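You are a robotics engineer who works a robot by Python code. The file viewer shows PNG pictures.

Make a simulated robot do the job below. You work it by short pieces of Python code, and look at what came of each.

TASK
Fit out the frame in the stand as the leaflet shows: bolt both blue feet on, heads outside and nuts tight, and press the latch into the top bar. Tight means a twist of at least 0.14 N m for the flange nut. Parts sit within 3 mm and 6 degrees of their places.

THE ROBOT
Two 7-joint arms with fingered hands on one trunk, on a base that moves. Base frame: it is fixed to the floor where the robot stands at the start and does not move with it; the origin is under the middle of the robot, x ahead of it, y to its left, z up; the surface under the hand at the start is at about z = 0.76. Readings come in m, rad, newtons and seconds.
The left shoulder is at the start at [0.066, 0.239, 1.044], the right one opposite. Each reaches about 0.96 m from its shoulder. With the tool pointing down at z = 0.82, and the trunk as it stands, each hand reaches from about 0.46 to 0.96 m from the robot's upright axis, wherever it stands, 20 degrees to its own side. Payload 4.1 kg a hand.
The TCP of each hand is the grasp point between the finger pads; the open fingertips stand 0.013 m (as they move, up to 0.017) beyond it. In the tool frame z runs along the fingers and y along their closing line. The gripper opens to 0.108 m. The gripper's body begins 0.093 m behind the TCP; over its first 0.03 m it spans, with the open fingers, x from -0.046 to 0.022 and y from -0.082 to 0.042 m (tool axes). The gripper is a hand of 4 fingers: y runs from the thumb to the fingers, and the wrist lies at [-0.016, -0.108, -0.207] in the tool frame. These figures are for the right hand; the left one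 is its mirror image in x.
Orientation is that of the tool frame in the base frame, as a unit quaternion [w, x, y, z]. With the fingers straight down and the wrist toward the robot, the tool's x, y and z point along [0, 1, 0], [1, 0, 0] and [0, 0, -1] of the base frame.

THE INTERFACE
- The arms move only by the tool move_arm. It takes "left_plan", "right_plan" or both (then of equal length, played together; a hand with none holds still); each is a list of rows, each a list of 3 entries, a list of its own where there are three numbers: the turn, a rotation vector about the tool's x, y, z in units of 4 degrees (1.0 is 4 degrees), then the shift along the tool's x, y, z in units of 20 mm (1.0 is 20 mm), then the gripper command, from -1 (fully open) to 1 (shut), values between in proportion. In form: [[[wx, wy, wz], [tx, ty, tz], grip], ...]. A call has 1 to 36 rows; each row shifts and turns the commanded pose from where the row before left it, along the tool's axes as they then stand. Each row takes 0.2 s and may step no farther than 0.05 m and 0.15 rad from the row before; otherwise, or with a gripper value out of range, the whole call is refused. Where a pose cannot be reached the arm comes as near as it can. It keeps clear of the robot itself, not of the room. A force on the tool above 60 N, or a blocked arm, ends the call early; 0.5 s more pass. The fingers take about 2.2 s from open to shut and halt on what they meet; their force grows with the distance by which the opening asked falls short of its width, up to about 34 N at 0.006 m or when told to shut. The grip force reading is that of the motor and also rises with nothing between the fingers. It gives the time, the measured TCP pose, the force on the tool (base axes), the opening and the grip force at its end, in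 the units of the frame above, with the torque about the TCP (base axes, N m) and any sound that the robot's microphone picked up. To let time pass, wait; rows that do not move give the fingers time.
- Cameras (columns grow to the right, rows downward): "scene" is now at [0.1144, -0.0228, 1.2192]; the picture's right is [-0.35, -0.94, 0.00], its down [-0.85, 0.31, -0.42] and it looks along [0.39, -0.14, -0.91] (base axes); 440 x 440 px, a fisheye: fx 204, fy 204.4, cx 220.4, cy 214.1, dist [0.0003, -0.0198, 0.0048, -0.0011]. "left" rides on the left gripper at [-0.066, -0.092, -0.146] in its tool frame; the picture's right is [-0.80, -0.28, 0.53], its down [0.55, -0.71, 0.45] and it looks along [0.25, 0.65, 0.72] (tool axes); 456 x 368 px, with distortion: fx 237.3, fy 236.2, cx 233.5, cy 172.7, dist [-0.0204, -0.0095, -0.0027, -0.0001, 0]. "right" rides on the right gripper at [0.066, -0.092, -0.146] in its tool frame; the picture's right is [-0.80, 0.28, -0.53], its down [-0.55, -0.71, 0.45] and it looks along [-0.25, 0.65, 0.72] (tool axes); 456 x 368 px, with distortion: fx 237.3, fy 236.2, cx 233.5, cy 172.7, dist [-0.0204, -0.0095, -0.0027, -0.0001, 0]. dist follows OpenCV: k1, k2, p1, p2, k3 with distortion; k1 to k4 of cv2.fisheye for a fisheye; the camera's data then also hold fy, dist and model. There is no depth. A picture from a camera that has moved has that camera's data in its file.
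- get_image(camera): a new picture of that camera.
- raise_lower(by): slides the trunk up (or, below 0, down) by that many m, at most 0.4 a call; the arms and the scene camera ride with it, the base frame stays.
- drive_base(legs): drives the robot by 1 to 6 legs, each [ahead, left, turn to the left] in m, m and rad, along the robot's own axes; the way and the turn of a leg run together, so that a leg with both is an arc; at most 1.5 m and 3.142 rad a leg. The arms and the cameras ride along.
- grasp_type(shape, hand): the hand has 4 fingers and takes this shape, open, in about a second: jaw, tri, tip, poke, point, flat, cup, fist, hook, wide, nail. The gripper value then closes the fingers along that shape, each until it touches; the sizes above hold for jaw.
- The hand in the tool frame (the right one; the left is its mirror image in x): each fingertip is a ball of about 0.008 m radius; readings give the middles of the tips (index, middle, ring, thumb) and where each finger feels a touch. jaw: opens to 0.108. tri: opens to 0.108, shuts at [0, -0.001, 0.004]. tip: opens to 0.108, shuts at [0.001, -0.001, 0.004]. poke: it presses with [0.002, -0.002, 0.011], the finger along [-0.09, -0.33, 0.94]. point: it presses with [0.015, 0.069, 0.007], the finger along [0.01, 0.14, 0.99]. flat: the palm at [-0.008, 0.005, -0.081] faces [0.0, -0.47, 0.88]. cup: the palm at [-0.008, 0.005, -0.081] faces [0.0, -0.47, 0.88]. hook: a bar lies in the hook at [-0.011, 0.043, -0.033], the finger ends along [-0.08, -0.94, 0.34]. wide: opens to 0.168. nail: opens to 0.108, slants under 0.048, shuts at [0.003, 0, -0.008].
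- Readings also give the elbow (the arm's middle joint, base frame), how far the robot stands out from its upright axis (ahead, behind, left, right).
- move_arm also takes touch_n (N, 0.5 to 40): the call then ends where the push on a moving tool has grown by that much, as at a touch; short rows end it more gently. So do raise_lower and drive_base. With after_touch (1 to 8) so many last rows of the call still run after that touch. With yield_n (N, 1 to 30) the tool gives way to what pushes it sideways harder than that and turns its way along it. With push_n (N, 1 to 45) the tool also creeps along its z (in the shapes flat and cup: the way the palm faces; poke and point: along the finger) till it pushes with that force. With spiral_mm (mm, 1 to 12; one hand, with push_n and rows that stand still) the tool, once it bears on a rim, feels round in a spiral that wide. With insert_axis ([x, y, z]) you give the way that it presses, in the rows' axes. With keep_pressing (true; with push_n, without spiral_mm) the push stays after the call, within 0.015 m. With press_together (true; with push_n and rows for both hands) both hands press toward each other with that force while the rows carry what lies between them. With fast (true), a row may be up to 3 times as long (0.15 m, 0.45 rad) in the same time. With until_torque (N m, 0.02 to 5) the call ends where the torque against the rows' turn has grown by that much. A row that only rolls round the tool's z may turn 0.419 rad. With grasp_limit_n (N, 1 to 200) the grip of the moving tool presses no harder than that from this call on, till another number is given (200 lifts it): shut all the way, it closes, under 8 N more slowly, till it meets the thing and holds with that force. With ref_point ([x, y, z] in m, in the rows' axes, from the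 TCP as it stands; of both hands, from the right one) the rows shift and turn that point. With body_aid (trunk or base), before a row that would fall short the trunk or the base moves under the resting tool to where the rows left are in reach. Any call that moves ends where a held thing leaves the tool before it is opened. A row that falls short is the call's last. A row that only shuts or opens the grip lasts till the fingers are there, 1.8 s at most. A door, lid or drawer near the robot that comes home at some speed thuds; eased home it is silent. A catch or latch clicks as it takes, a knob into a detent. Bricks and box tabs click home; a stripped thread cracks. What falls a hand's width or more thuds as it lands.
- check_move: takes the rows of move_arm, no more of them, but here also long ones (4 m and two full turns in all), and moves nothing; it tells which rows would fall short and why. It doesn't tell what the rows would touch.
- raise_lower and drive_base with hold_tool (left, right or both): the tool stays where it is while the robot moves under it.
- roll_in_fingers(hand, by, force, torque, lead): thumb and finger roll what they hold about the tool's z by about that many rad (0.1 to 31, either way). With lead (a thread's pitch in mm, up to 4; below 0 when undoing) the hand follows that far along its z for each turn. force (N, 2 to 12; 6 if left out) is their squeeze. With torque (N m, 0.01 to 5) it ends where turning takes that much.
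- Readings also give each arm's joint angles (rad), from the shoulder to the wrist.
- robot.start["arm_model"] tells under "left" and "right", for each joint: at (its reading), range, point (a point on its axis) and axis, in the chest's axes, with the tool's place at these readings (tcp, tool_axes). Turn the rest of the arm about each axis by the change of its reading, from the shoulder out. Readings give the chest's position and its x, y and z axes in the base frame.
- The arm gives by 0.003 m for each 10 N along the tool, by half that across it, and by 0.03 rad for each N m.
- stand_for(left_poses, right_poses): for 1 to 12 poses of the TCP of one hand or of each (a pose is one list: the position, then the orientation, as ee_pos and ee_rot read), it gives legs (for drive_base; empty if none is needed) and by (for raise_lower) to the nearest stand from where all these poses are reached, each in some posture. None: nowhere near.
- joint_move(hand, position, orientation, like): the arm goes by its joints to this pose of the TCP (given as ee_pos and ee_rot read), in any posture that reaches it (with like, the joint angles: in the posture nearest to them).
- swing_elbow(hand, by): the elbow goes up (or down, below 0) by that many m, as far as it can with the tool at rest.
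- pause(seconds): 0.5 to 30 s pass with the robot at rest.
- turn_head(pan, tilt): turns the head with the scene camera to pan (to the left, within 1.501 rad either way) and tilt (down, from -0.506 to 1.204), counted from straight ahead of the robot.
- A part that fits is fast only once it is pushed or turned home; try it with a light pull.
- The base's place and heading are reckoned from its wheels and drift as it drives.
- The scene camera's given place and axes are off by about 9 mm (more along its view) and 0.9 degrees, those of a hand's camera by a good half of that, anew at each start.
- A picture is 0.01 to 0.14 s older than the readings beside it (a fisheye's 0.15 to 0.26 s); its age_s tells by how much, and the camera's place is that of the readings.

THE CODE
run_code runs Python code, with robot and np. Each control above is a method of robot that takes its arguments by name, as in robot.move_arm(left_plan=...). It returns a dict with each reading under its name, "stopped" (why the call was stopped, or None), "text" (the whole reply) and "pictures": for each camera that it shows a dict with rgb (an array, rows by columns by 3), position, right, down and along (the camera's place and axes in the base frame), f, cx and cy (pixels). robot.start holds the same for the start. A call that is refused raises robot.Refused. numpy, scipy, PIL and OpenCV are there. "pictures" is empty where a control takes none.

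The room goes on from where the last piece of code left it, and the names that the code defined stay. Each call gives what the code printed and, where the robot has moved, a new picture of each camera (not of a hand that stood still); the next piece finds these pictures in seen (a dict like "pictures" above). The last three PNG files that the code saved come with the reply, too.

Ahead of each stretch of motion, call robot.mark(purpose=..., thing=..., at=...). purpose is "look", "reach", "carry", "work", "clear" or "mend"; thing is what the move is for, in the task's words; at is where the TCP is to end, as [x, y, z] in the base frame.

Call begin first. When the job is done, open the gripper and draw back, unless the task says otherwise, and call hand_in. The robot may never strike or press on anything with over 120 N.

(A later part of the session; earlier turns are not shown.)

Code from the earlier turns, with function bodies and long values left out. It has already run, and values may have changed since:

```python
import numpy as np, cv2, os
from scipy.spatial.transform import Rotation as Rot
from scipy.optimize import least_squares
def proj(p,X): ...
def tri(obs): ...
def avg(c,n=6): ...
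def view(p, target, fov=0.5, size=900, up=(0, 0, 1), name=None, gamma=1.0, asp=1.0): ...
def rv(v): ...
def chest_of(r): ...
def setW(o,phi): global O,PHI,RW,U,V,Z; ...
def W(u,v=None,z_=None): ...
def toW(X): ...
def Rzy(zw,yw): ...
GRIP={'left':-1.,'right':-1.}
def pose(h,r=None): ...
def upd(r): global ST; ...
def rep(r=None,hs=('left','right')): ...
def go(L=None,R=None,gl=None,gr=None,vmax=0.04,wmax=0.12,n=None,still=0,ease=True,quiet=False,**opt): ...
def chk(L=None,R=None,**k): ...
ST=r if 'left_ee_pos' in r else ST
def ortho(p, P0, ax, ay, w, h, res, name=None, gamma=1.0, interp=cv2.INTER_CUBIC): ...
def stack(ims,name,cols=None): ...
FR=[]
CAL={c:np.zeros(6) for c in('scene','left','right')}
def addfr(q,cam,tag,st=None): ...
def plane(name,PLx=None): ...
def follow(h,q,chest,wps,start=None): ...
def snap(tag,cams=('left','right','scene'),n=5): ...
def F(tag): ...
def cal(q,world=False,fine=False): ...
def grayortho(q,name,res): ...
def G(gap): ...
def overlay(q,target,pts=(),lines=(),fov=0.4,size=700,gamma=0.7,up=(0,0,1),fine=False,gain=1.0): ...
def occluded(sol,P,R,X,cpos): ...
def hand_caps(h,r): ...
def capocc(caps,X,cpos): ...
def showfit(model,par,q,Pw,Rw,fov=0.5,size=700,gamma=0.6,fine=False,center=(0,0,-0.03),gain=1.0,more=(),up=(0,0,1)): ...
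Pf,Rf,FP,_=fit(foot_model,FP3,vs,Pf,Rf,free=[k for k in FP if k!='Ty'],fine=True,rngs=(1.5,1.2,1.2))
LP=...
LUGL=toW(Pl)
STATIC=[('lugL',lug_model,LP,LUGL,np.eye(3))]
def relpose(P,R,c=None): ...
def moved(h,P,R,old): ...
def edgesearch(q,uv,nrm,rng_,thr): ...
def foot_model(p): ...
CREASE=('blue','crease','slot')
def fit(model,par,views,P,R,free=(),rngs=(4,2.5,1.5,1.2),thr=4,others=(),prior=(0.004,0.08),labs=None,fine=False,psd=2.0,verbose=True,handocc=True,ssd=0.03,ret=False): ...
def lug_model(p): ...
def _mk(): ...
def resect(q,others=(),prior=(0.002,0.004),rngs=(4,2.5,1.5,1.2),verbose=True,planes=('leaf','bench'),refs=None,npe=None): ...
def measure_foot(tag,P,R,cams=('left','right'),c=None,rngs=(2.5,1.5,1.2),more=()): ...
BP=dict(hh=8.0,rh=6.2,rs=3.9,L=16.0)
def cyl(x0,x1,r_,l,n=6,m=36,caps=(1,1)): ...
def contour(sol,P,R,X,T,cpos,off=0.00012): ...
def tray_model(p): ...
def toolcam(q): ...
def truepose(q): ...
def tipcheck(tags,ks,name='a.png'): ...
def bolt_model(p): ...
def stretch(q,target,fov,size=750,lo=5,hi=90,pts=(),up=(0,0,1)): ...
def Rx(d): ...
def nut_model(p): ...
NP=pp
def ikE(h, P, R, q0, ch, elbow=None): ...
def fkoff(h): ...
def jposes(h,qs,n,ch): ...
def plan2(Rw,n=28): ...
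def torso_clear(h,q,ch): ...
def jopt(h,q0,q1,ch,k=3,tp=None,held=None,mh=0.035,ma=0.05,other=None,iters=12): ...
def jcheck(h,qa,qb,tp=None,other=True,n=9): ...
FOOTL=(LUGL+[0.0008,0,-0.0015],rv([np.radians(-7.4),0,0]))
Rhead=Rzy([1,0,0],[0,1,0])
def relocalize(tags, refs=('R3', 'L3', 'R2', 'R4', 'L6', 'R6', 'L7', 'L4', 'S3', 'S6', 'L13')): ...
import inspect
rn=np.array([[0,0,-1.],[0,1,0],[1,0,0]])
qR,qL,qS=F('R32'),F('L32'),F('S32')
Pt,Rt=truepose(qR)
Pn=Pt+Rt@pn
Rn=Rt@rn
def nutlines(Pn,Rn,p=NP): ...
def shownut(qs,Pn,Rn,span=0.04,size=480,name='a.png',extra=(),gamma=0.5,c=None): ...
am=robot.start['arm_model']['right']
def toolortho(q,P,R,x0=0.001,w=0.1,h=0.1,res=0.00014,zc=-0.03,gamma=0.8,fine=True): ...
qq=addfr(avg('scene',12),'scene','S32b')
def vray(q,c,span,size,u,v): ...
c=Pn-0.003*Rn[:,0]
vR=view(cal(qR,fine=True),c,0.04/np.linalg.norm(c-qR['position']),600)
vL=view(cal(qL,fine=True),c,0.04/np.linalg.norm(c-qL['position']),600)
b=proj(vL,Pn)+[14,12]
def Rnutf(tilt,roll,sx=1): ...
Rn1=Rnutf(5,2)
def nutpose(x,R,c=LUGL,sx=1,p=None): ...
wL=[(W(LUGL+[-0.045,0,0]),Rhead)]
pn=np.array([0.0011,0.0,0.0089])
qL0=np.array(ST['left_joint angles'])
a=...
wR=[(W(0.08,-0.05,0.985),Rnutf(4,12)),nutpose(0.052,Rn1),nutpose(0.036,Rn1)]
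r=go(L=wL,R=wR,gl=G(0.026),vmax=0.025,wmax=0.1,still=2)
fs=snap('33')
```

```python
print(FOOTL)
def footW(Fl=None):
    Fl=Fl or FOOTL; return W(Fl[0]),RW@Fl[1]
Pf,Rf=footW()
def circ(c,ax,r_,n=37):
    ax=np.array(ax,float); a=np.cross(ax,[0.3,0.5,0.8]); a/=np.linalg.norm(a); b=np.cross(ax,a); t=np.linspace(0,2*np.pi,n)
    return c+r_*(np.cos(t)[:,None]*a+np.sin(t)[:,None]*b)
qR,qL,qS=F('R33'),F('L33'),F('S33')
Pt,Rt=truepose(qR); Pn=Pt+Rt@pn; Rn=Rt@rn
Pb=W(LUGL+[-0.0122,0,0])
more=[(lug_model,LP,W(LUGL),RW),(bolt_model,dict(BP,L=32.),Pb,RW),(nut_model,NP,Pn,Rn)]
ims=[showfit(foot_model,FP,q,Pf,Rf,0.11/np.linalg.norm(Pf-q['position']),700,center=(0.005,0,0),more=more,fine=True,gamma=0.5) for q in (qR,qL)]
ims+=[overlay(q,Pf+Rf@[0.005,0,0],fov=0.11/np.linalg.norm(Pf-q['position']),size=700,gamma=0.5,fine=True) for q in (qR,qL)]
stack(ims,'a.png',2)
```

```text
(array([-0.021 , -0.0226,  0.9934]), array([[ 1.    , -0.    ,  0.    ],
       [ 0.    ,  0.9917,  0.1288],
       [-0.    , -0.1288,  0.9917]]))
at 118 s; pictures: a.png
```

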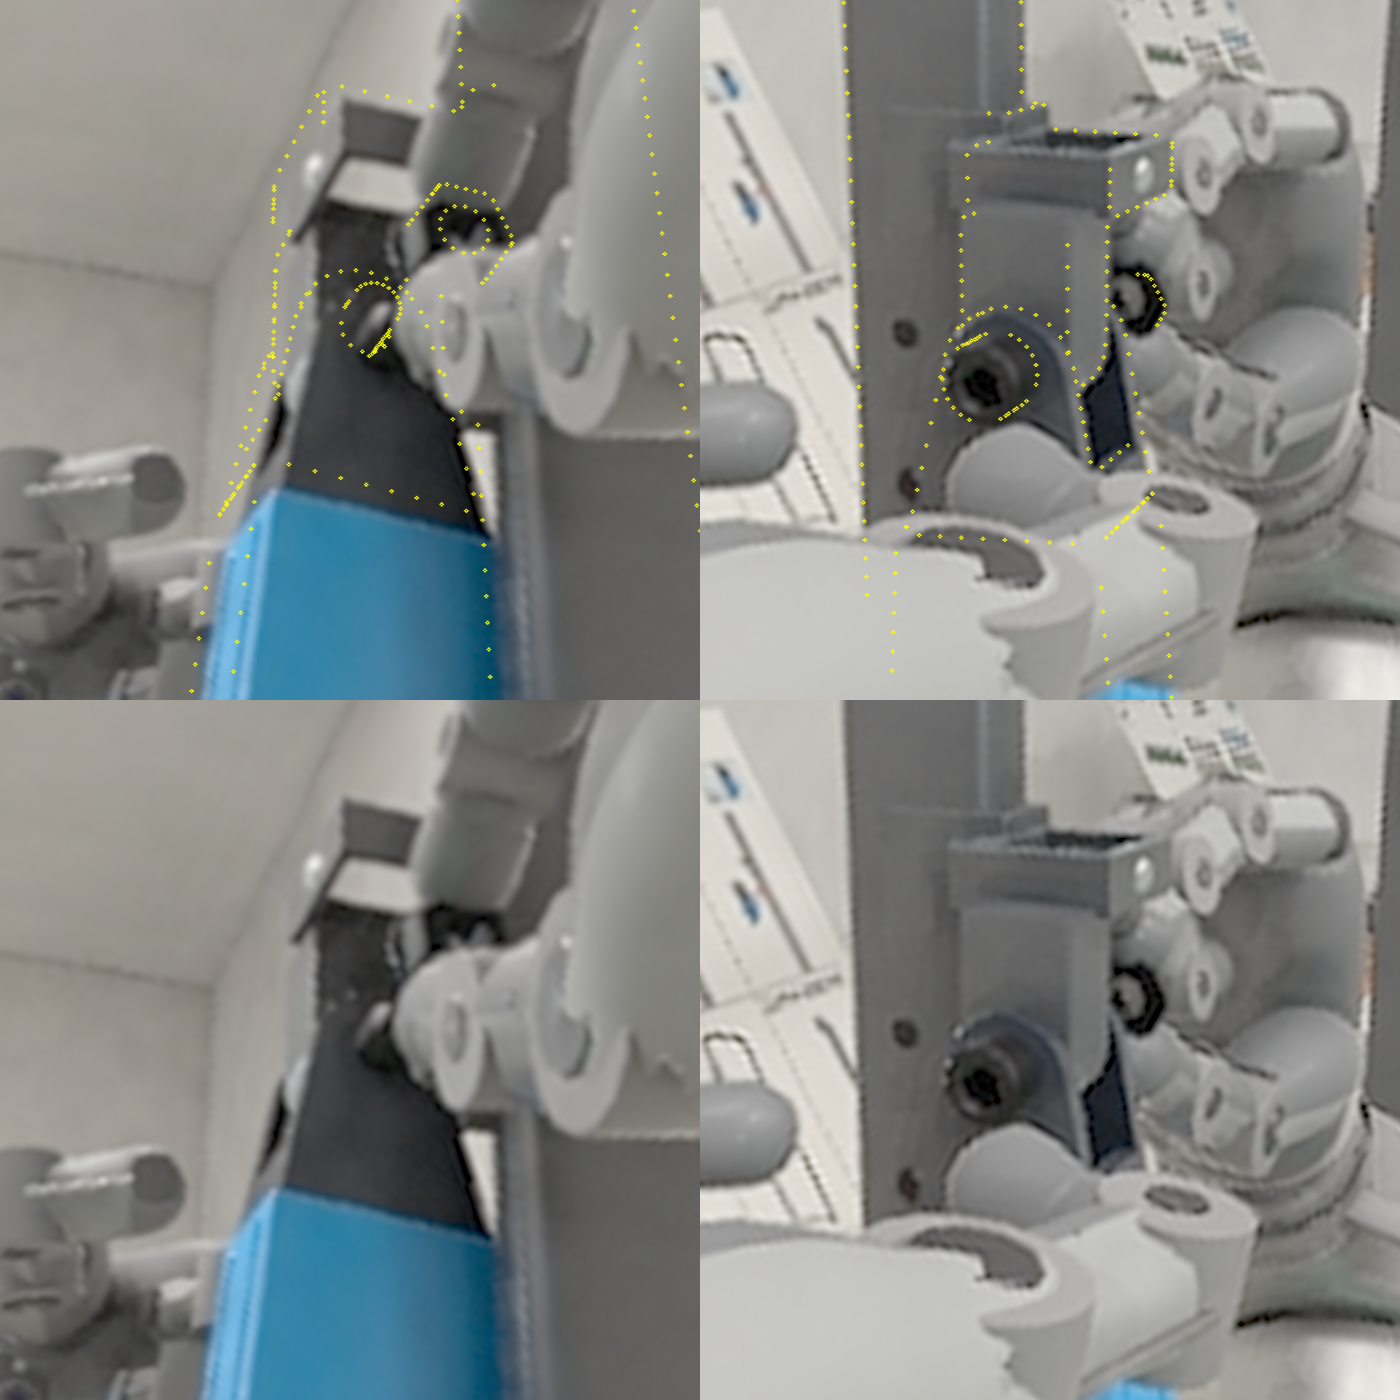

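```python
print(type(STATIC)); 
for s in (STATIC.values() if hasattr(STATIC,'values') else STATIC): print([type(x) for x in s], s[-2:] if len(s)>2 else '')
print(qR['e'],qL['e'],CAL['right'],CAL['left'])
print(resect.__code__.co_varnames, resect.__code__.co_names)
```

```text
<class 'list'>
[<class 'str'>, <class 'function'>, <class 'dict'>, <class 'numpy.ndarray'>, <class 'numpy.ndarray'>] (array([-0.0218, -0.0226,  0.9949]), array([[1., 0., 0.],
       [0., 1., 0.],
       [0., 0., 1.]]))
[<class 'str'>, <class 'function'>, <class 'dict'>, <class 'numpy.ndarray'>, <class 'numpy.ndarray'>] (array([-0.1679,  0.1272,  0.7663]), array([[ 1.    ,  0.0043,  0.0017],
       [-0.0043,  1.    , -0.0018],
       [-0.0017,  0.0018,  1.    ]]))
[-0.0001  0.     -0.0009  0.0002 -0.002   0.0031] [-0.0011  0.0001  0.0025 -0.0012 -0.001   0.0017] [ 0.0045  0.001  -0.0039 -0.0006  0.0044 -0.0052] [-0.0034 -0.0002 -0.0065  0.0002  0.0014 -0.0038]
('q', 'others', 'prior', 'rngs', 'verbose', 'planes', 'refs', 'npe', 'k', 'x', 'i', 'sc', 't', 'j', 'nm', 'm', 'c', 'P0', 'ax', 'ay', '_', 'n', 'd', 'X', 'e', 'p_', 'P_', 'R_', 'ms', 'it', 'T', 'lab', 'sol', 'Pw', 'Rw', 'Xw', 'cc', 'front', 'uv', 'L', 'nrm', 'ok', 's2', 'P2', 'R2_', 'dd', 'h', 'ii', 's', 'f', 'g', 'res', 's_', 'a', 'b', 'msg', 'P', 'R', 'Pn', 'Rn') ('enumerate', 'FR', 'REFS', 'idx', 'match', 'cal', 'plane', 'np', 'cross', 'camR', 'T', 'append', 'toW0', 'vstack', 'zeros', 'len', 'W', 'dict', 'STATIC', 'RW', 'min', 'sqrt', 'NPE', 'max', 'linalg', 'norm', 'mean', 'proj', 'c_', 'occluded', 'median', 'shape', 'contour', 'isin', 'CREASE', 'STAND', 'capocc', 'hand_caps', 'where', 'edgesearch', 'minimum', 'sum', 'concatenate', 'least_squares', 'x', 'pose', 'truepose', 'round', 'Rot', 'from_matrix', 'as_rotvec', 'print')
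at 118 s; pictures: none, as the robot has not moved
```

```python
def recam(q,parts,rngs=(5,3.5,2.5,1.5,1.2),prior=(0.002,0.003),x0=None,thr=4,verbose=True,occ=(),skip=(),bias=0.0):
    # refine q['e'] on the edges of parts [(model,par,P,R)]
    ms=[m(p_) for m,p_,_,_ in parts]; e=np.zeros(6) if x0 is None else np.array(x0,float)
    for rg in rngs:
        q['e']=e; c=cal(q,fine=True); XX=[];M=[];N=[];Wt=[]
        for (m,p_,P_,R_),(X,T,lab,sol) in zip(parts,ms):
            Xw=X@R_.T+P_; Tw=T@R_.T; uv=proj(c,Xw); d=proj(c,Xw+Tw*1e-4)-uv; L=np.linalg.norm(d,axis=1); nrm=np.c_[-d[:,1],d[:,0]]/L[:,None]
            ok=(L>0.35*np.median(L))&(uv.min(1)>3)&(uv[:,0]<q['rgb'].shape[1]-4)&(uv[:,1]<q['rgb'].shape[0]-4)&((Xw-c['position'])@c['along']>0.02)
            ok&=contour(sol,P_,R_,Xw,Tw,c['position'])|np.isin(lab,CREASE); ok&=~np.isin(lab,skip)
            for (_,_,P2,R2_),m2 in zip(parts,ms): ok&=~occluded(m2[3],P2,R2_,Xw,c['position'])
            for s2,P2,R2_ in occ: ok&=~occluded(s2,P2,R2_,Xw,c['position'])
            for h in('left','right'): ok&=~capocc(hand_caps(h,q['st']),Xw,c['position'])
            ii=np.where(ok)[0]
            if len(ii)==0: continue
            s,f,g=edgesearch(q,uv[ii],nrm[ii],rg,thr)
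            XX.append(Xw[ii[f]]); M.append(uv[ii[f]]+s[f,None]*nrm[ii][f]); N.append(nrm[ii][f]); Wt.append(np.minimum(1,np.sqrt(g[f]/15)))
        XX,M,N,Wt=[np.concatenate(a) for a in (XX,M,N,Wt)]
        def res(x):
            q['e']=x; o=np.sum((proj(cal(q,fine=True),XX)-M)*N,1)*Wt/0.3; o=o/(1+(o/(rg*1.3))**2)**0.42
            return np.r_[o,x[:3]/prior[0],x[3:]/prior[1]]
        s_=least_squares(res,e,x_scale=[1e-3]*3+[3e-3]*3); e=s_.x
    q['e']=e; P,R=pose(q['cam'],q['st']); Pt,Rt=truepose(q)
    if verbose: print('n',len(XX),'rms',round(0.3*np.sqrt(np.mean(s_.fun**2)),2),'TCP err W mm',(RW.T@(Pt-P)*1000).round(1),'rot mrad',(RW.T@Rot.from_matrix(Rt@R.T).as_rotvec()*1000).round(1))
    return s_.cost
parts=[(lug_model,LP,W(LUGL),RW),(foot_model,FP,Pf,Rf)]
eR_old=qR['e'].copy()
recam(qR,parts)
Pt,Rt=truepose(qR); Pn=Pt+Rt@pn; Rn=Rt@rn
more=[(lug_model,LP,W(LUGL),RW),(bolt_model,dict(BP,L=32.),Pb,RW),(nut_model,NP,Pn,Rn)]
ims=[showfit(foot_model,FP,qR,Pf,Rf,s_/np.linalg.norm(Pf-qR['position']),700,center=c_,more=more,fine=True,gamma=0.5) for s_,c_ in ((0.11,(0.005,0,0)),(0.2,(0,0,-0.02)))]
stack(ims,'a.png',2)
print('nut rel lug',(toW(Pn)-LUGL)*1000)
```

```text
n 156 rms 0.3 TCP err W mm [ 0.6 -0.5  3. ] rot mrad [7.3 0.6 0.7]
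nut rel lug [39.301 -0.08   1.612]
at 118 s; pictures: a.png
```

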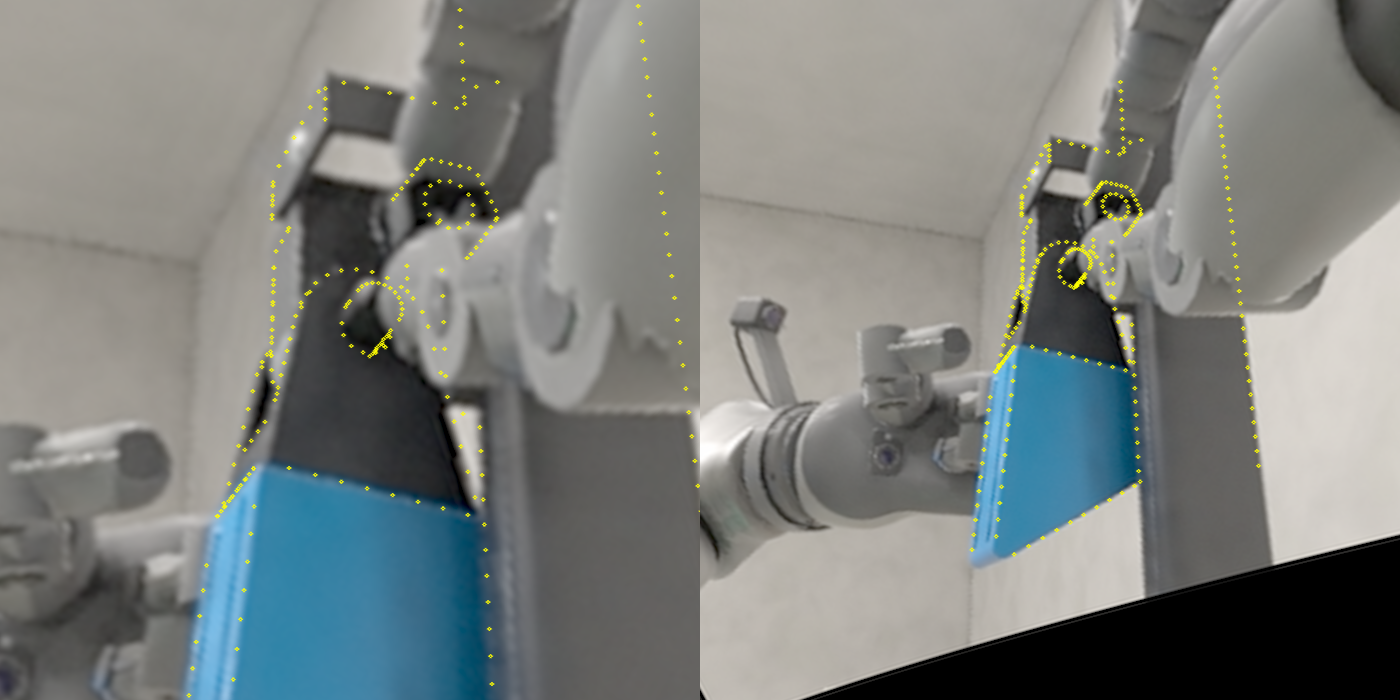

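```python
fs=snap('33b',('left','right'),n=12); qR,qL=fs['right'],fs['left']; qR['e']=F('R33')['e'].copy(); qL['e']=F('L33')['e'].copy()
def boltlines(Pb,ax=U,L=0.032):
    return [circ(Pb,ax,0.00625),circ(Pb-0.008*ax,ax,0.00625),circ(Pb+(L-0.0012)*ax,ax,0.00395),circ(Pb+L*ax,ax,0.0028),circ(Pb+0.0244*ax,ax,0.00395)]
def zoom(q,c,span,size=700,lines=(),gamma=0.45,gain=1.0,pts=()):
    return overlay(q,c,pts=pts,lines=lines,fov=span/np.linalg.norm(c-q['position']),size=size,gamma=gamma,fine=True,gain=gain)
cR=W(LUGL+[0.027,0,0]); cL=W(LUGL+[0.008,0,0])
ln=boltlines(Pb)+nutlines(Pn,Rn)
stack([zoom(qR,cR,0.05,lines=ln,gain=1.3),zoom(qL,cL,0.055,lines=ln,gain=1.3),zoom(qR,cR,0.05,gain=1.3),zoom(qL,cL,0.055,gain=1.3)],'a.png',2)
```

```text
at 118 s; pictures: a.png
```

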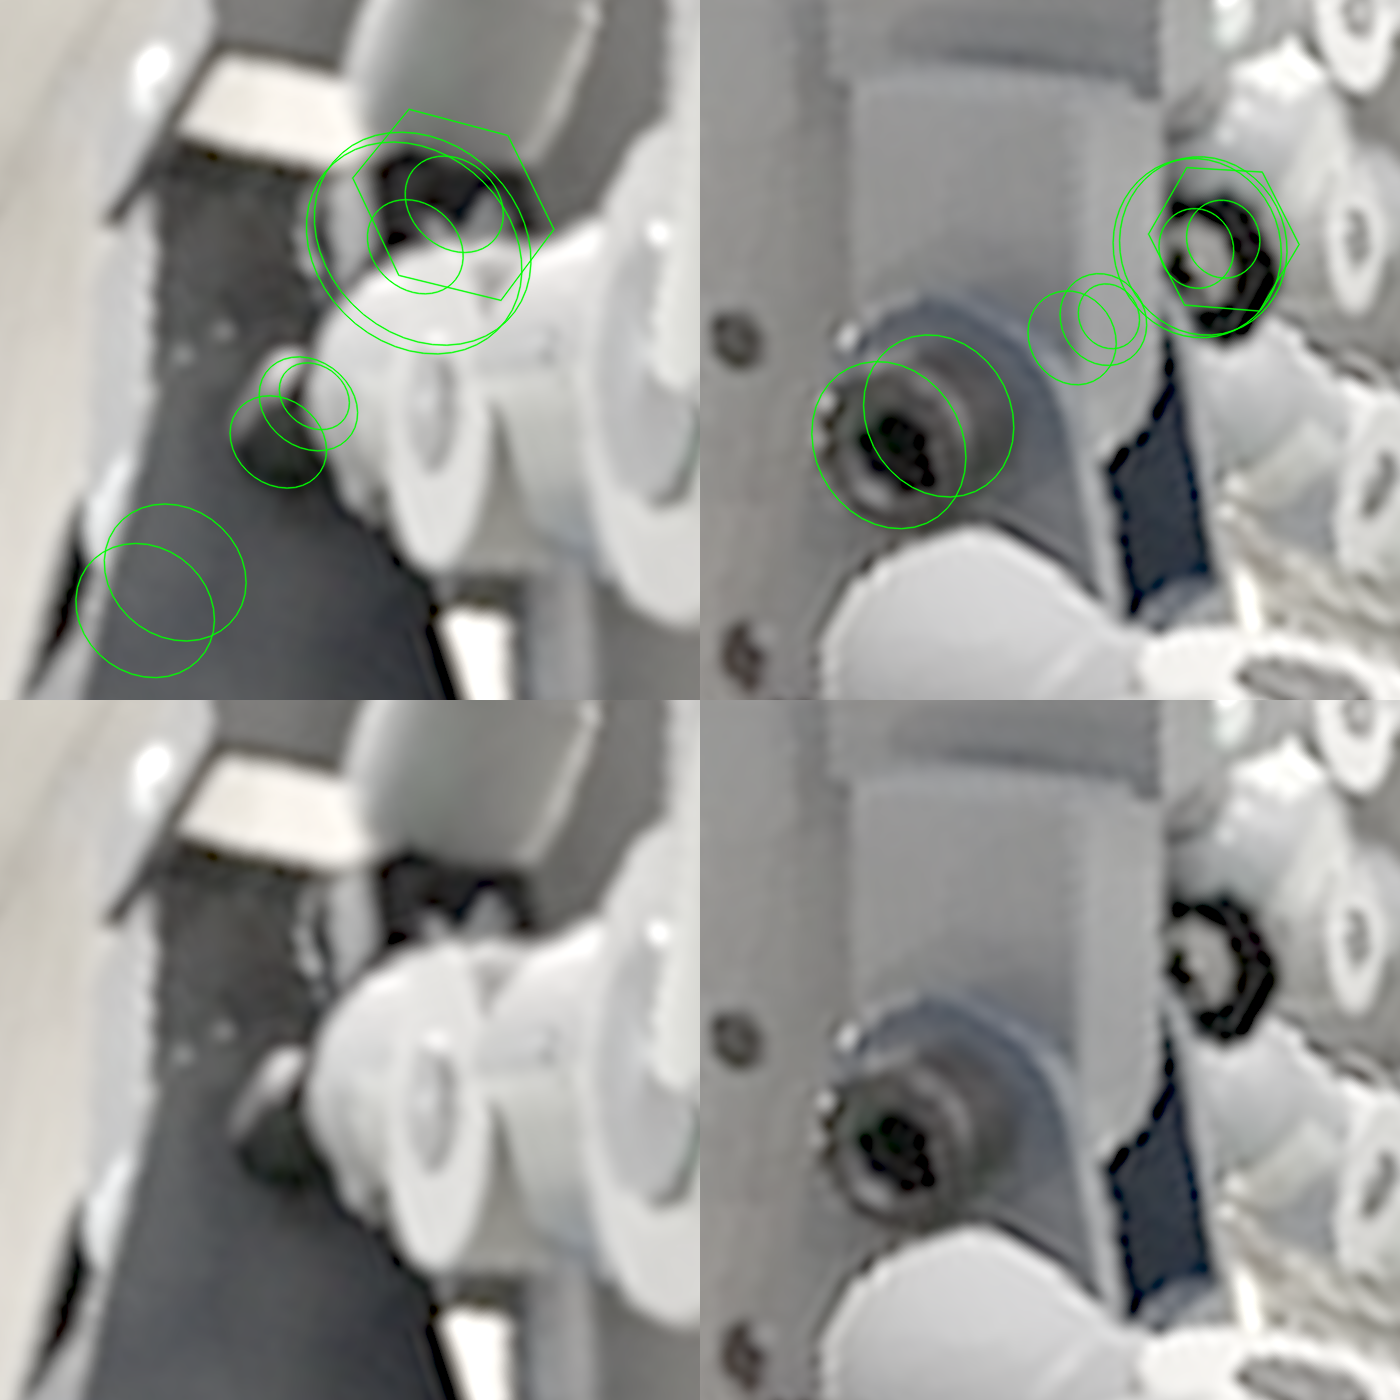

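```python
def vw_(q,c,span,size=700): return view(cal(q,fine=True),c,span/np.linalg.norm(c-q['position']),size)
vR=vw_(qR,cR,0.05); vL=vw_(qL,cL,0.055)
for dR,dL in (((-5,3),(-2,11)),((0,0),(-2,11)),((-5,3),(-8,11)),((-5,3),(2,17)),((-5,3),(-5,7))):
    X,e=tri([(vR,*(proj(vR,Pn)+dR)),(vL,*(proj(vL,Pn)+dL))]); print(((toW(X)-LUGL)*1000).round(2),e)
PR,RR=pose('right'); print('by reading',((toW(PR+RR@pn)-LUGL)*1000).round(2))
PL,RL=pose('left'); PtL,RtL=truepose(qL); print('left true',((toW(PtL)-LUGL)*1000).round(2),'reading',((toW(PL)-LUGL)*1000).round(2))
# head in the left camera
X,e=tri([(vL,*(proj(vL,Pb-0.008*U)+(6,0))),(vR,*proj(vR,Pb-0.008*U))]); print('head top',((toW(X)-LUGL)*1000).round(2))
```

```text
[39.04 -0.24  1.02] [array([1.5, 5.7]), array([ 2.5, -3.8])]
[39.55 -0.07  0.93] [array([1.7, 6.5]), array([ 2.8, -4.3])]
[38.49  0.03  1.24] [array([2. , 7.7]), array([ 3.4, -5.2])]
[39.64 -0.47  0.46] [array([1.9, 7.4]), array([ 3.3, -4.9])]
[38.61 -0.07  1.4 ] [array([1.2, 4.6]), array([ 2. , -3.1])]
by reading [38.72  0.48 -1.4 ]
left true [-44.63  -0.22  -2.19] reading [-45.95  -1.56  -0.81]
head top [-19.65  -0.17  -0.2 ]
at 118 s; pictures: none, as the robot has not moved
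```

```python
PR0,RR0=pose('right'); PL0,RL0=pose('left')
nut0=np.array([39.0,-0.2,0.95])/1000; ltrue=toW(PtL)-LUGL
def dW(d): return RW@np.array(d,float)
Rtar=lambda x:(PR0+dW(np.array([x,-0.0001,-0.0002])-nut0),Rn1)
Ltar=lambda x:(PL0+dW(np.array([x,0.00035,-0.0014])-ltrue),Rhead)
robot.mark(purpose='carry',thing='flange nut onto the left bolt',at=Rtar(0.0173)[0].tolist())
r=go(L=Ltar(-0.019),R=Rtar(0.0245),vmax=0.008,n=4,gl=G(0.026))
r=go(R=Rtar(0.0173),n=8,ease=False,still=2,touch_n=3)
PR,RR=pose('right'); print('nut by reading delta',((nut0+RW.T@(PR+RR@pn-PR0-RR0@pn))*1000).round(2))
fs=snap('34',('left','right'),n=8); qR,qL=fs['right'],fs['left']
resect(qL); recam(qR,parts,x0=F('R33')['e'])
Pt,Rt=truepose(qR); Pn=Pt+Rt@pn; Rn=Rt@rn; print('nut by R cam',((toW(Pn)-LUGL)*1000).round(2))
cR=W(LUGL+[0.02,0,0.005]); cL=W(LUGL+[-0.012,0,0])
ln=boltlines(Pb)+nutlines(Pn,Rn)
stack([zoom(qR,cR,0.06,lines=ln,gain=1.3),zoom(qL,cL,0.055,lines=ln,gain=1.3),zoom(qR,cR,0.06,gain=1.3),zoom(qL,cL,0.055,gain=1.3)],'a.png',2)
```

```text
t 119.3 stopped: None
  left W [-0.0419 -0.0237  0.9974] z [ 1.    -0.011  0.006] y [0.011 1.    0.004] F [-0.2  0.5  1.2] T [0.   0.02 0.03] gap 0.0267 gf 0.0 q [0.478, 0.588, -0.902, 2.032, -0.082, -0.279, 2.382]
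  right W [ 0.009  -0.0215  0.9912] z [-0.996 -0.002  0.087] y [0.086 0.029 0.996] F [ 0.3  0.7 -0.6] T [-0.02 -0.03  0.01] gap 0.0148 gf 9.2 q [0.353, 0.396, -0.361, 1.375, -0.311, 1.281, 1.34]
  * right_touch [[-0.0002, 0.0079, 0.0036], None, None, [0.0019, -0.0047, 0.0035]]
  * left joints allow a turn about the tool's z of [6.283, -2.967]
  * right joints allow a turn about the tool's z of [2.618, -4.887]
t 121.4 stopped: None
  right W [ 0.005  -0.0193  0.9928] z [-0.996  0.001  0.094] y [0.094 0.038 0.995] F [ 0.9 -0.1 -0.4] T [-0.02  0.    0.  ] gap 0.0143 gf 9.7 q [0.356, 0.386, -0.365, 1.374, -0.305, 1.272, 1.34]
  * left_mean force [-0.31, 0.1, 0.16]
  * right_mean force [0.59, -0.36, -0.62]
  * right_touch [[-0.0001, 0.0083, 0.0035], None, None, [0.0023, -0.0056, 0.0031]]
  * right joints allow a turn about the tool's z of [2.618, -4.887]
nut by reading delta [18.23  1.57  1.12]
Traceback (most recent call last):
  File "code101", line 12, in <module>
    resect(qL); recam(qR,parts,x0=F('R33')['e'])
    ~~~~~~^^^^
  File "code13", line 45, in match
    gi,mi=grayortho(FR[i],name,res); gj,mj=grayortho(FR[j],name,res)
          ~~~~~~~~~^^^^^^^^^^^^^^^^
  File "code26", line 4, in grayortho
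    key=(name,res,tuple(np.round(np.r_[CAL[q['cam']],BASE[q['stand']],PL0['bench'],PL0['leaf']],6)))
                                                                      ~~~^^^^^^^^^
IndexError: only integers, slices (`:`), ellipsis (`...`), numpy.newaxis (`None`) and integer or boolean arrays are valid indices
at 121 s; pictures: scene, right, left
```

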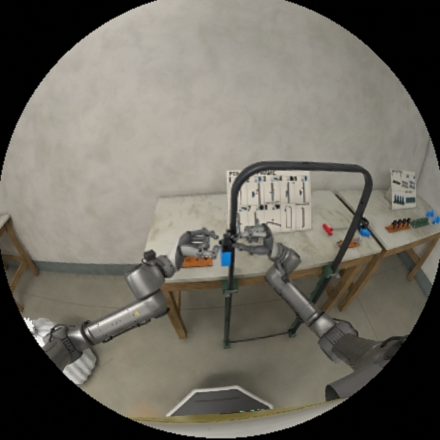

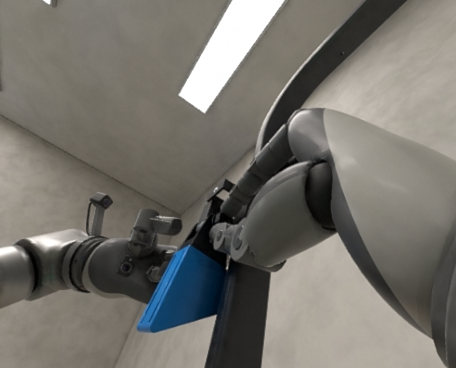

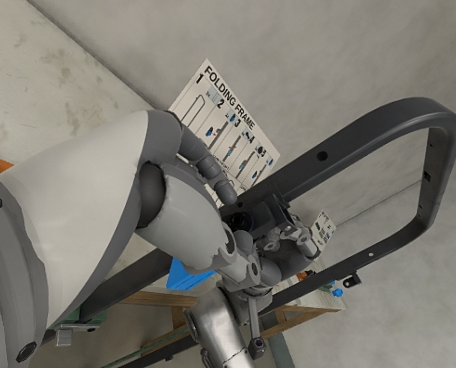

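```python
PLa=PL0.copy()
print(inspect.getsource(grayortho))
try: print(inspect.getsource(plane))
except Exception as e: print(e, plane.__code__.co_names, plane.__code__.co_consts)
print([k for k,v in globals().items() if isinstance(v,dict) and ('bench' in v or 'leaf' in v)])
```

```text
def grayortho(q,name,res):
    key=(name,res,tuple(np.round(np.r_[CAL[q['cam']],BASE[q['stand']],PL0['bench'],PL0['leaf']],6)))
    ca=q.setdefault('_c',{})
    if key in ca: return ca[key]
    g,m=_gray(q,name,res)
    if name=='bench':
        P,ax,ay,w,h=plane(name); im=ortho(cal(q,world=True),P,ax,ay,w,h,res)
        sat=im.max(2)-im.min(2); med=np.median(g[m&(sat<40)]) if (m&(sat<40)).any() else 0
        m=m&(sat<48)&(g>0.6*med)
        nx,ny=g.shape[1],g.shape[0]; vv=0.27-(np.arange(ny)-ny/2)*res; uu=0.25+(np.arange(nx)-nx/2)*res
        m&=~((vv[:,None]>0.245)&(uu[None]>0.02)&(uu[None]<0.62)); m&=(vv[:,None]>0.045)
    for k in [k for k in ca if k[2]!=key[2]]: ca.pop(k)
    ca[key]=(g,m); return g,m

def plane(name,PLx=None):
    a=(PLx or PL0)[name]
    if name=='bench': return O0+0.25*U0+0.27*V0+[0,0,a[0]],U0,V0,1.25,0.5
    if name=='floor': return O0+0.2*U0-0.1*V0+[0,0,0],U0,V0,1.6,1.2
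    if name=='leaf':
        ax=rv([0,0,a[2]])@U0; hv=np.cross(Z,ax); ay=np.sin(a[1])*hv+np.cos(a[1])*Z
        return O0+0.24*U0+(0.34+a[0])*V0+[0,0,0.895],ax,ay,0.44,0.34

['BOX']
at 121 s; pictures: none, as the robot has not moved
```

```python
keys=set()
for q in FR:
    for k in q.get('_c',{}): keys.add(k[2][9:])
print(keys)
k=[k for k in F('L33')['_c']][0][2][9:]; print(k,len(k))
```

```text
{(np.float64(0.758791), np.float64(-0.010546), np.float64(0.523503), np.float64(-0.003989)), (np.float64(0.758486), np.float64(-0.010264), np.float64(0.523574), np.float64(-0.004245))}
(np.float64(0.758486), np.float64(-0.010264), np.float64(0.523574), np.float64(-0.004245)) 4
at 121 s; pictures: none, as the robot has not moved
```

```python
PL0={'bench':np.array([0.758486]),'leaf':np.array([-0.010264,0.523574,-0.004245]),'floor':np.array([0.0])}
qR,qL=F('R34'),F('L34')
resect(qL); recam(qR,parts,x0=F('R33')['e'])
Pt,Rt=truepose(qR); Pn=Pt+Rt@pn; Rn=Rt@rn; print('nut by R cam',((toW(Pn)-LUGL)*1000).round(2))
PtL,RtL=truepose(qL); print('left true',((toW(PtL)-LUGL)*1000).round(2))
cR=W(LUGL+[0.02,0,0.005]); cL=W(LUGL+[-0.012,0,0])
ln=boltlines(Pb)+nutlines(Pn,Rn)
stack([zoom(qR,cR,0.06,lines=ln,gain=1.3),zoom(qL,cL,0.055,lines=ln,gain=1.3),zoom(qR,cR,0.06,gain=1.3),zoom(qL,cL,0.055,gain=1.3)],'a.png',2)
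more=[(lug_model,LP,W(LUGL),RW)]
stack([showfit(foot_model,FP,q,Pf,Rf,0.16/np.linalg.norm(Pf-q['position']),700,center=(0,0,-0.02),more=more,fine=True,gamma=0.5) for q in (qR,qL)],'b.png')
```

```text
L34 pts 182 edges 78 rms 0.1 0.22 TCP err W mm [ 0.4  0.4 -0.6] rot mrad [-2.   0.8 -0.4]
n 122 rms 0.29 TCP err W mm [ 2.2 -1.8  2.3] rot mrad [-0.9 -1.7 -0.5]
nut by R cam [20.17  0.49  1.01]
left true [-19.56  -0.67   1.91]
at 121 s; pictures: a.png, b.png
```

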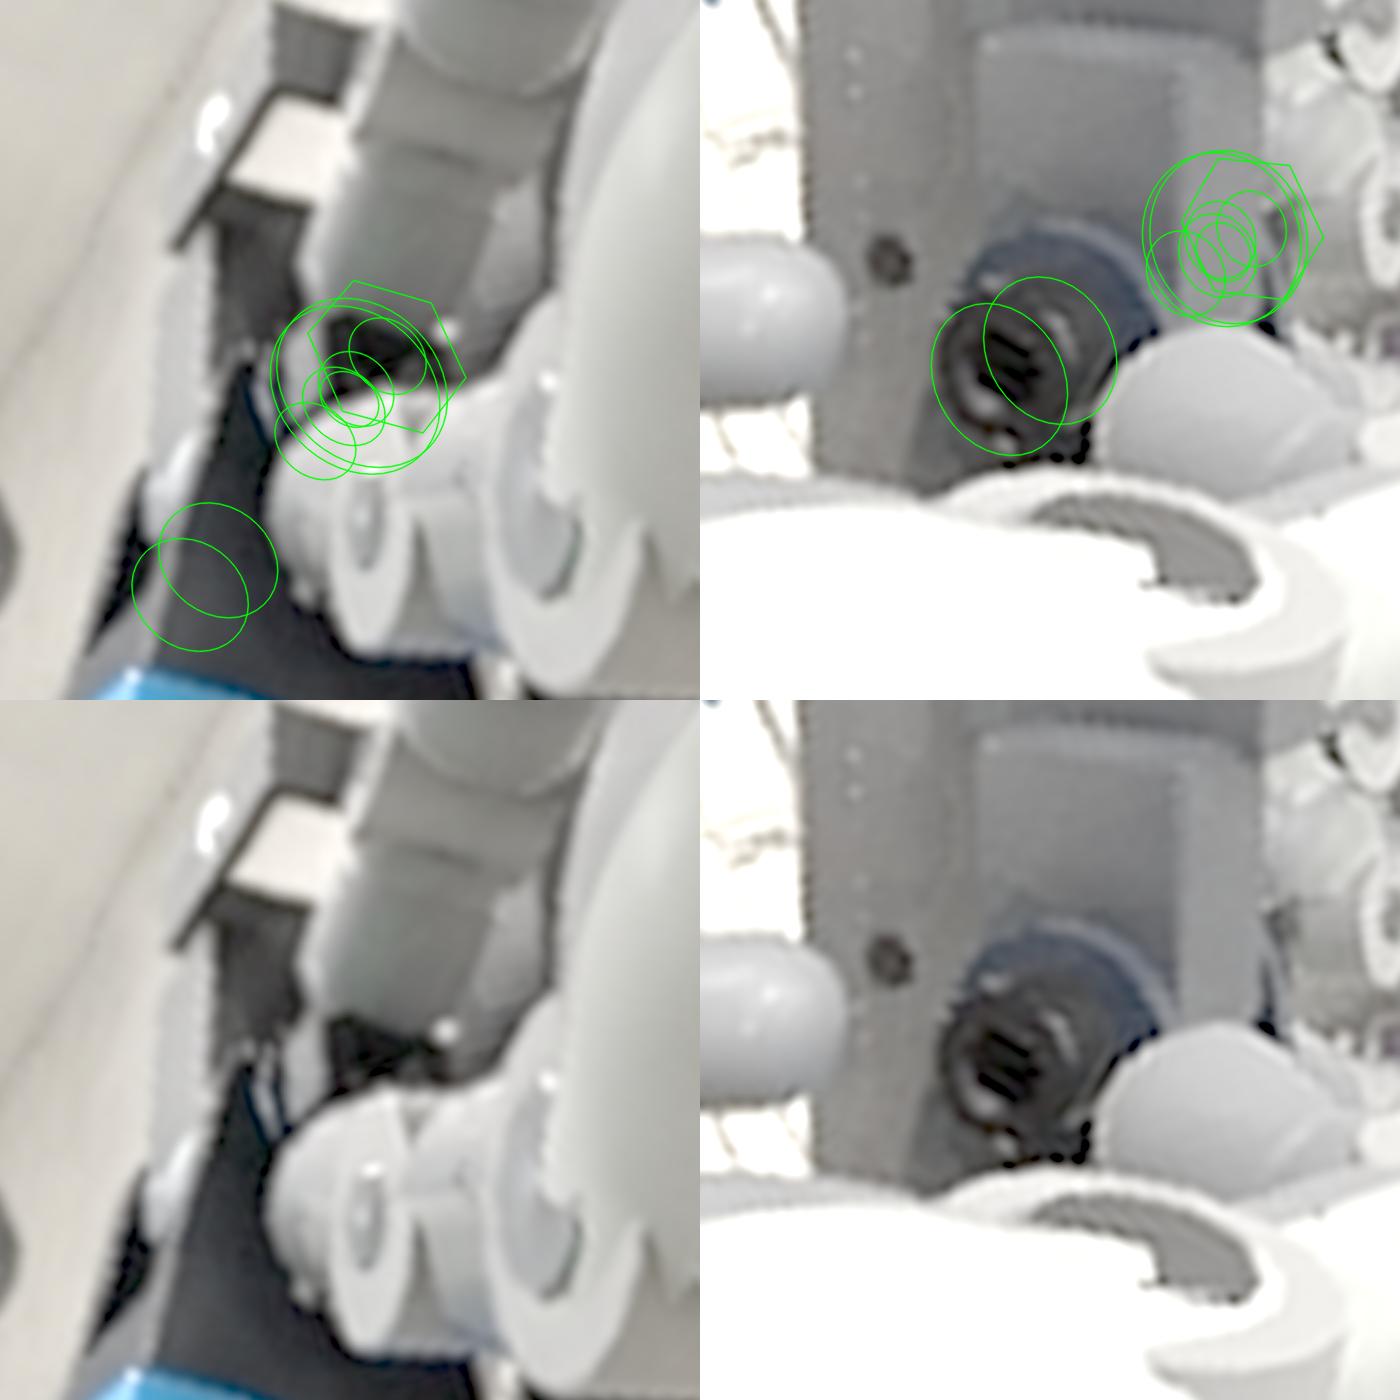

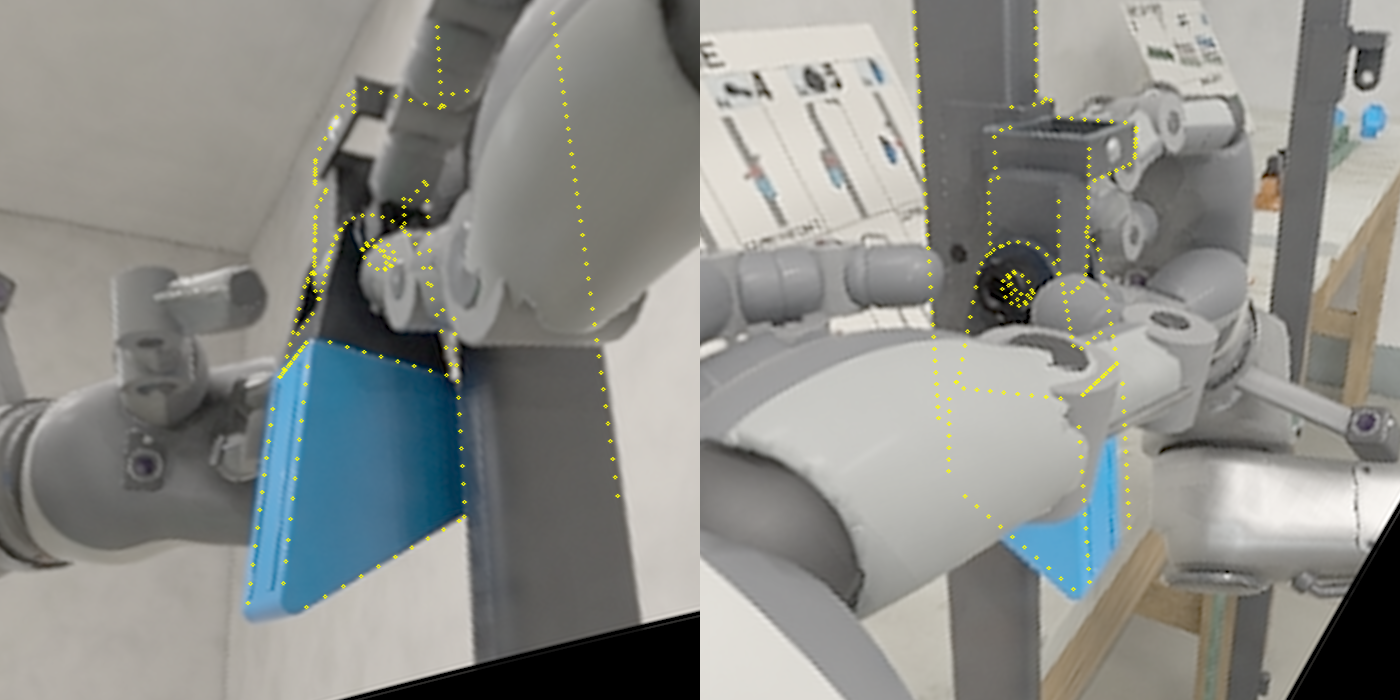

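```python
print(toW(pose('left')[0]),toW(pose('right')[0]))
def patch(q,P,R,pt,ax,ay,w=0.02,res=0.0002):
    return ortho(cal(q,fine=True),P+R@pt,R@ax,R@ay,w,w,res,interp=cv2.INTER_CUBIC).mean(2).astype(np.float32)
def track(qa,Pa,Ra,qb,Pb_,Rb,pts,w=0.016):
    out=[];ims=[]
    for pt in pts:
        pt=np.array(pt); d=Rb.T@(Pb_+Rb@pt-cal(qb,fine=True)['position']); d/=np.linalg.norm(d); ax=np.cross(d,[0,1,0]); ax/=np.linalg.norm(ax); ay=np.cross(ax,d)
        A=patch(qa,Pa,Ra,pt,ax,ay,w); B=patch(qb,Pb_,Rb,pt,ax,ay,w+0.01)
        m=cv2.matchTemplate(B,A,cv2.TM_CCOEFF_NORMED); j,i=np.unravel_index(m.argmax(),m.shape); c=(m.shape[0]-1)/2
        sh=Rb@((i-c)*ax-(j-c)*ay)*0.0002; out.append((Pb_+Rb@pt,sh)); print(pt,round(float(m.max()),2),(RW.T@sh*1000).round(2))
        ims+=[cv2.resize(np.dstack([x]*3),None,fx=2,fy=2) for x in (patch(qa,Pa,Ra,pt,ax,ay,w+0.01),B)]
    stack(ims,'c.png',4); return out
R33t=truepose(F('R33'))[1]; P33=W(LUGL+nut0)-R33t@pn
o=track(F('L33'),P33,R33t,F('L34'),Pt,Rt,[(0.008,0.031,-0.037),(0.0,-0.004,-0.042),(0.066,-0.092,-0.146),(0.008,0.035,-0.06)])
```

```text
[-0.0418 -0.0237  0.9974] [ 0.005  -0.0193  0.9928]
[ 0.008  0.031 -0.037] 0.79 [-0.64  1.25 -1.19]
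[ 0.    -0.004 -0.042] 0.95 [-0.75  1.21 -0.97]
[ 0.066 -0.092 -0.146] 0.92 [-0.77  1.7  -1.31]
[ 0.008  0.035 -0.06 ] 0.64 [-0.87  2.23 -1.01]
at 121 s; pictures: c.png
```

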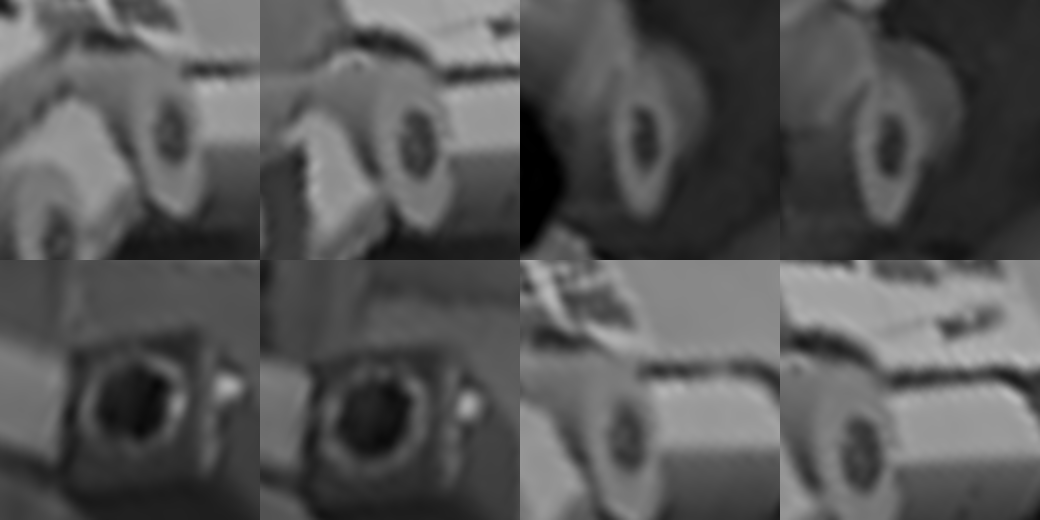

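```python
def drows(h,d,n,rot=(0,0,0),g=None,still=0):
    # d: shift in W axes (m), rot: small turn in W axes (rad)
    P,R=pose(h); g=GRIP[h] if g is None else g
    t=R.T@(RW@np.array(d,float))/n/0.02; w=R.T@(RW@np.array(rot,float))/n/np.radians(4)
    return [[w.tolist(),t.tolist(),float(g)]]*n+[[[0,0,0],[0,0,0],float(g)]]*still
def dgo(L=None,R=None,n=2,still=2,gl=None,gr=None,rl=(0,0,0),rr=(0,0,0),quiet=False,**opt):
    kw={}
    if L is not None: kw['left_plan']=drows('left',L,n,rl,gl,still)
    if R is not None: kw['right_plan']=drows('right',R,n,rr,gr,still)
    r=upd(robot.move_arm(**kw,**opt))
    for k,v in kw.items(): GRIP[k[:-5]]=v[-1][2]
    if not quiet: rep(r,[k[:-5] for k in kw])
    return r
def boltview(tag,Pb_=None,span=0.055):
    global qR,qL,Pt,Rt,Pn,Rn,PtL,RtL
    e0=qR['e']; fs=snap(tag,('left','right'),n=8); qR,qL=fs['right'],fs['left']
    resect(qL); recam(qR,parts,x0=e0)
    Pt,Rt=truepose(qR); Pn=Pt+Rt@pn; Rn=Rt@rn; print('nut by R cam',((toW(Pn)-LUGL)*1000).round(2))
    PtL,RtL=truepose(qL); print('left true',((toW(PtL)-LUGL)*1000).round(2))
    ln=boltlines(Pb if Pb_ is None else Pb_)+nutlines(Pn,Rn)
    stack([zoom(qR,cR,0.06,lines=ln,gain=1.2),zoom(qL,cL,span,lines=ln,gain=1.1),zoom(qR,cR,0.06,gain=1.2),zoom(qL,cL,span,gain=1.1)],'a.png',2)
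robot.mark(purpose='work',thing='flange nut onto the left bolt',at=W(LUGL+[0.026,0,-0.001]).tolist())
r=dgo(L=[0.0045,0.001,-0.0032],R=[-0.0016,-0.00135,-0.00105],n=3,touch_n=4)
boltview('35')
o=track(F('L33'),P33,R33t,qL,Pt,Rt,[(0.008,0.031,-0.037),(0.0,-0.004,-0.042),(0.066,-0.092,-0.146)])
```

```text
t 122.6 stopped: None
  left W [-0.0375 -0.0211  0.9938] z [ 1.    -0.011  0.006] y [0.011 1.    0.004] F [0.5 0.8 0. ] T [0.   0.   0.04] gap 0.0267 gf 0.0 q [0.478, 0.571, -0.906, 2.014, -0.086, -0.278, 2.375]
  right W [ 0.0047 -0.0206  0.9919] z [-0.996  0.003  0.094] y [0.094 0.04  0.995] F [-0.1  0.4  1. ] T [-0.02 -0.06  0.  ] gap 0.0143 gf 10.5 q [0.353, 0.384, -0.367, 1.377, -0.307, 1.271, 1.339]
  * left_mean force [-0.16, -0.11, 0.07]
  * right_mean force [1.21, 0.39, 0.54]
  * right_touch [[0.0007, 0.0083, 0.0037], None, None, [0.0023, -0.006, 0.0039]]
  * left joints allow a turn about the tool's z of [6.283, -2.967]
  * right joints allow a turn about the tool's z of [2.618, -4.887]
L35 pts 163 edges 81 rms 0.11 0.24 TCP err W mm [ 1.8  0.6 -0.8] rot mrad [-2.4  0.5 -1.6]
n 125 rms 0.27 TCP err W mm [ 0.1 -0.9  3.9] rot mrad [ 7.9 -1.2 -1.1]
nut by R cam [17.69 -0.    1.71]
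left true [-13.88   2.17  -1.91]
[ 0.008  0.031 -0.037] 0.79 [-0.5   0.46 -2.38]
[ 0.    -0.004 -0.042] 0.94 [-0.7   0.38 -1.93]
[ 0.066 -0.092 -0.146] 0.93 [-0.76  0.71 -1.46]
at 123 s; pictures: scene, left, a.png, c.png
```

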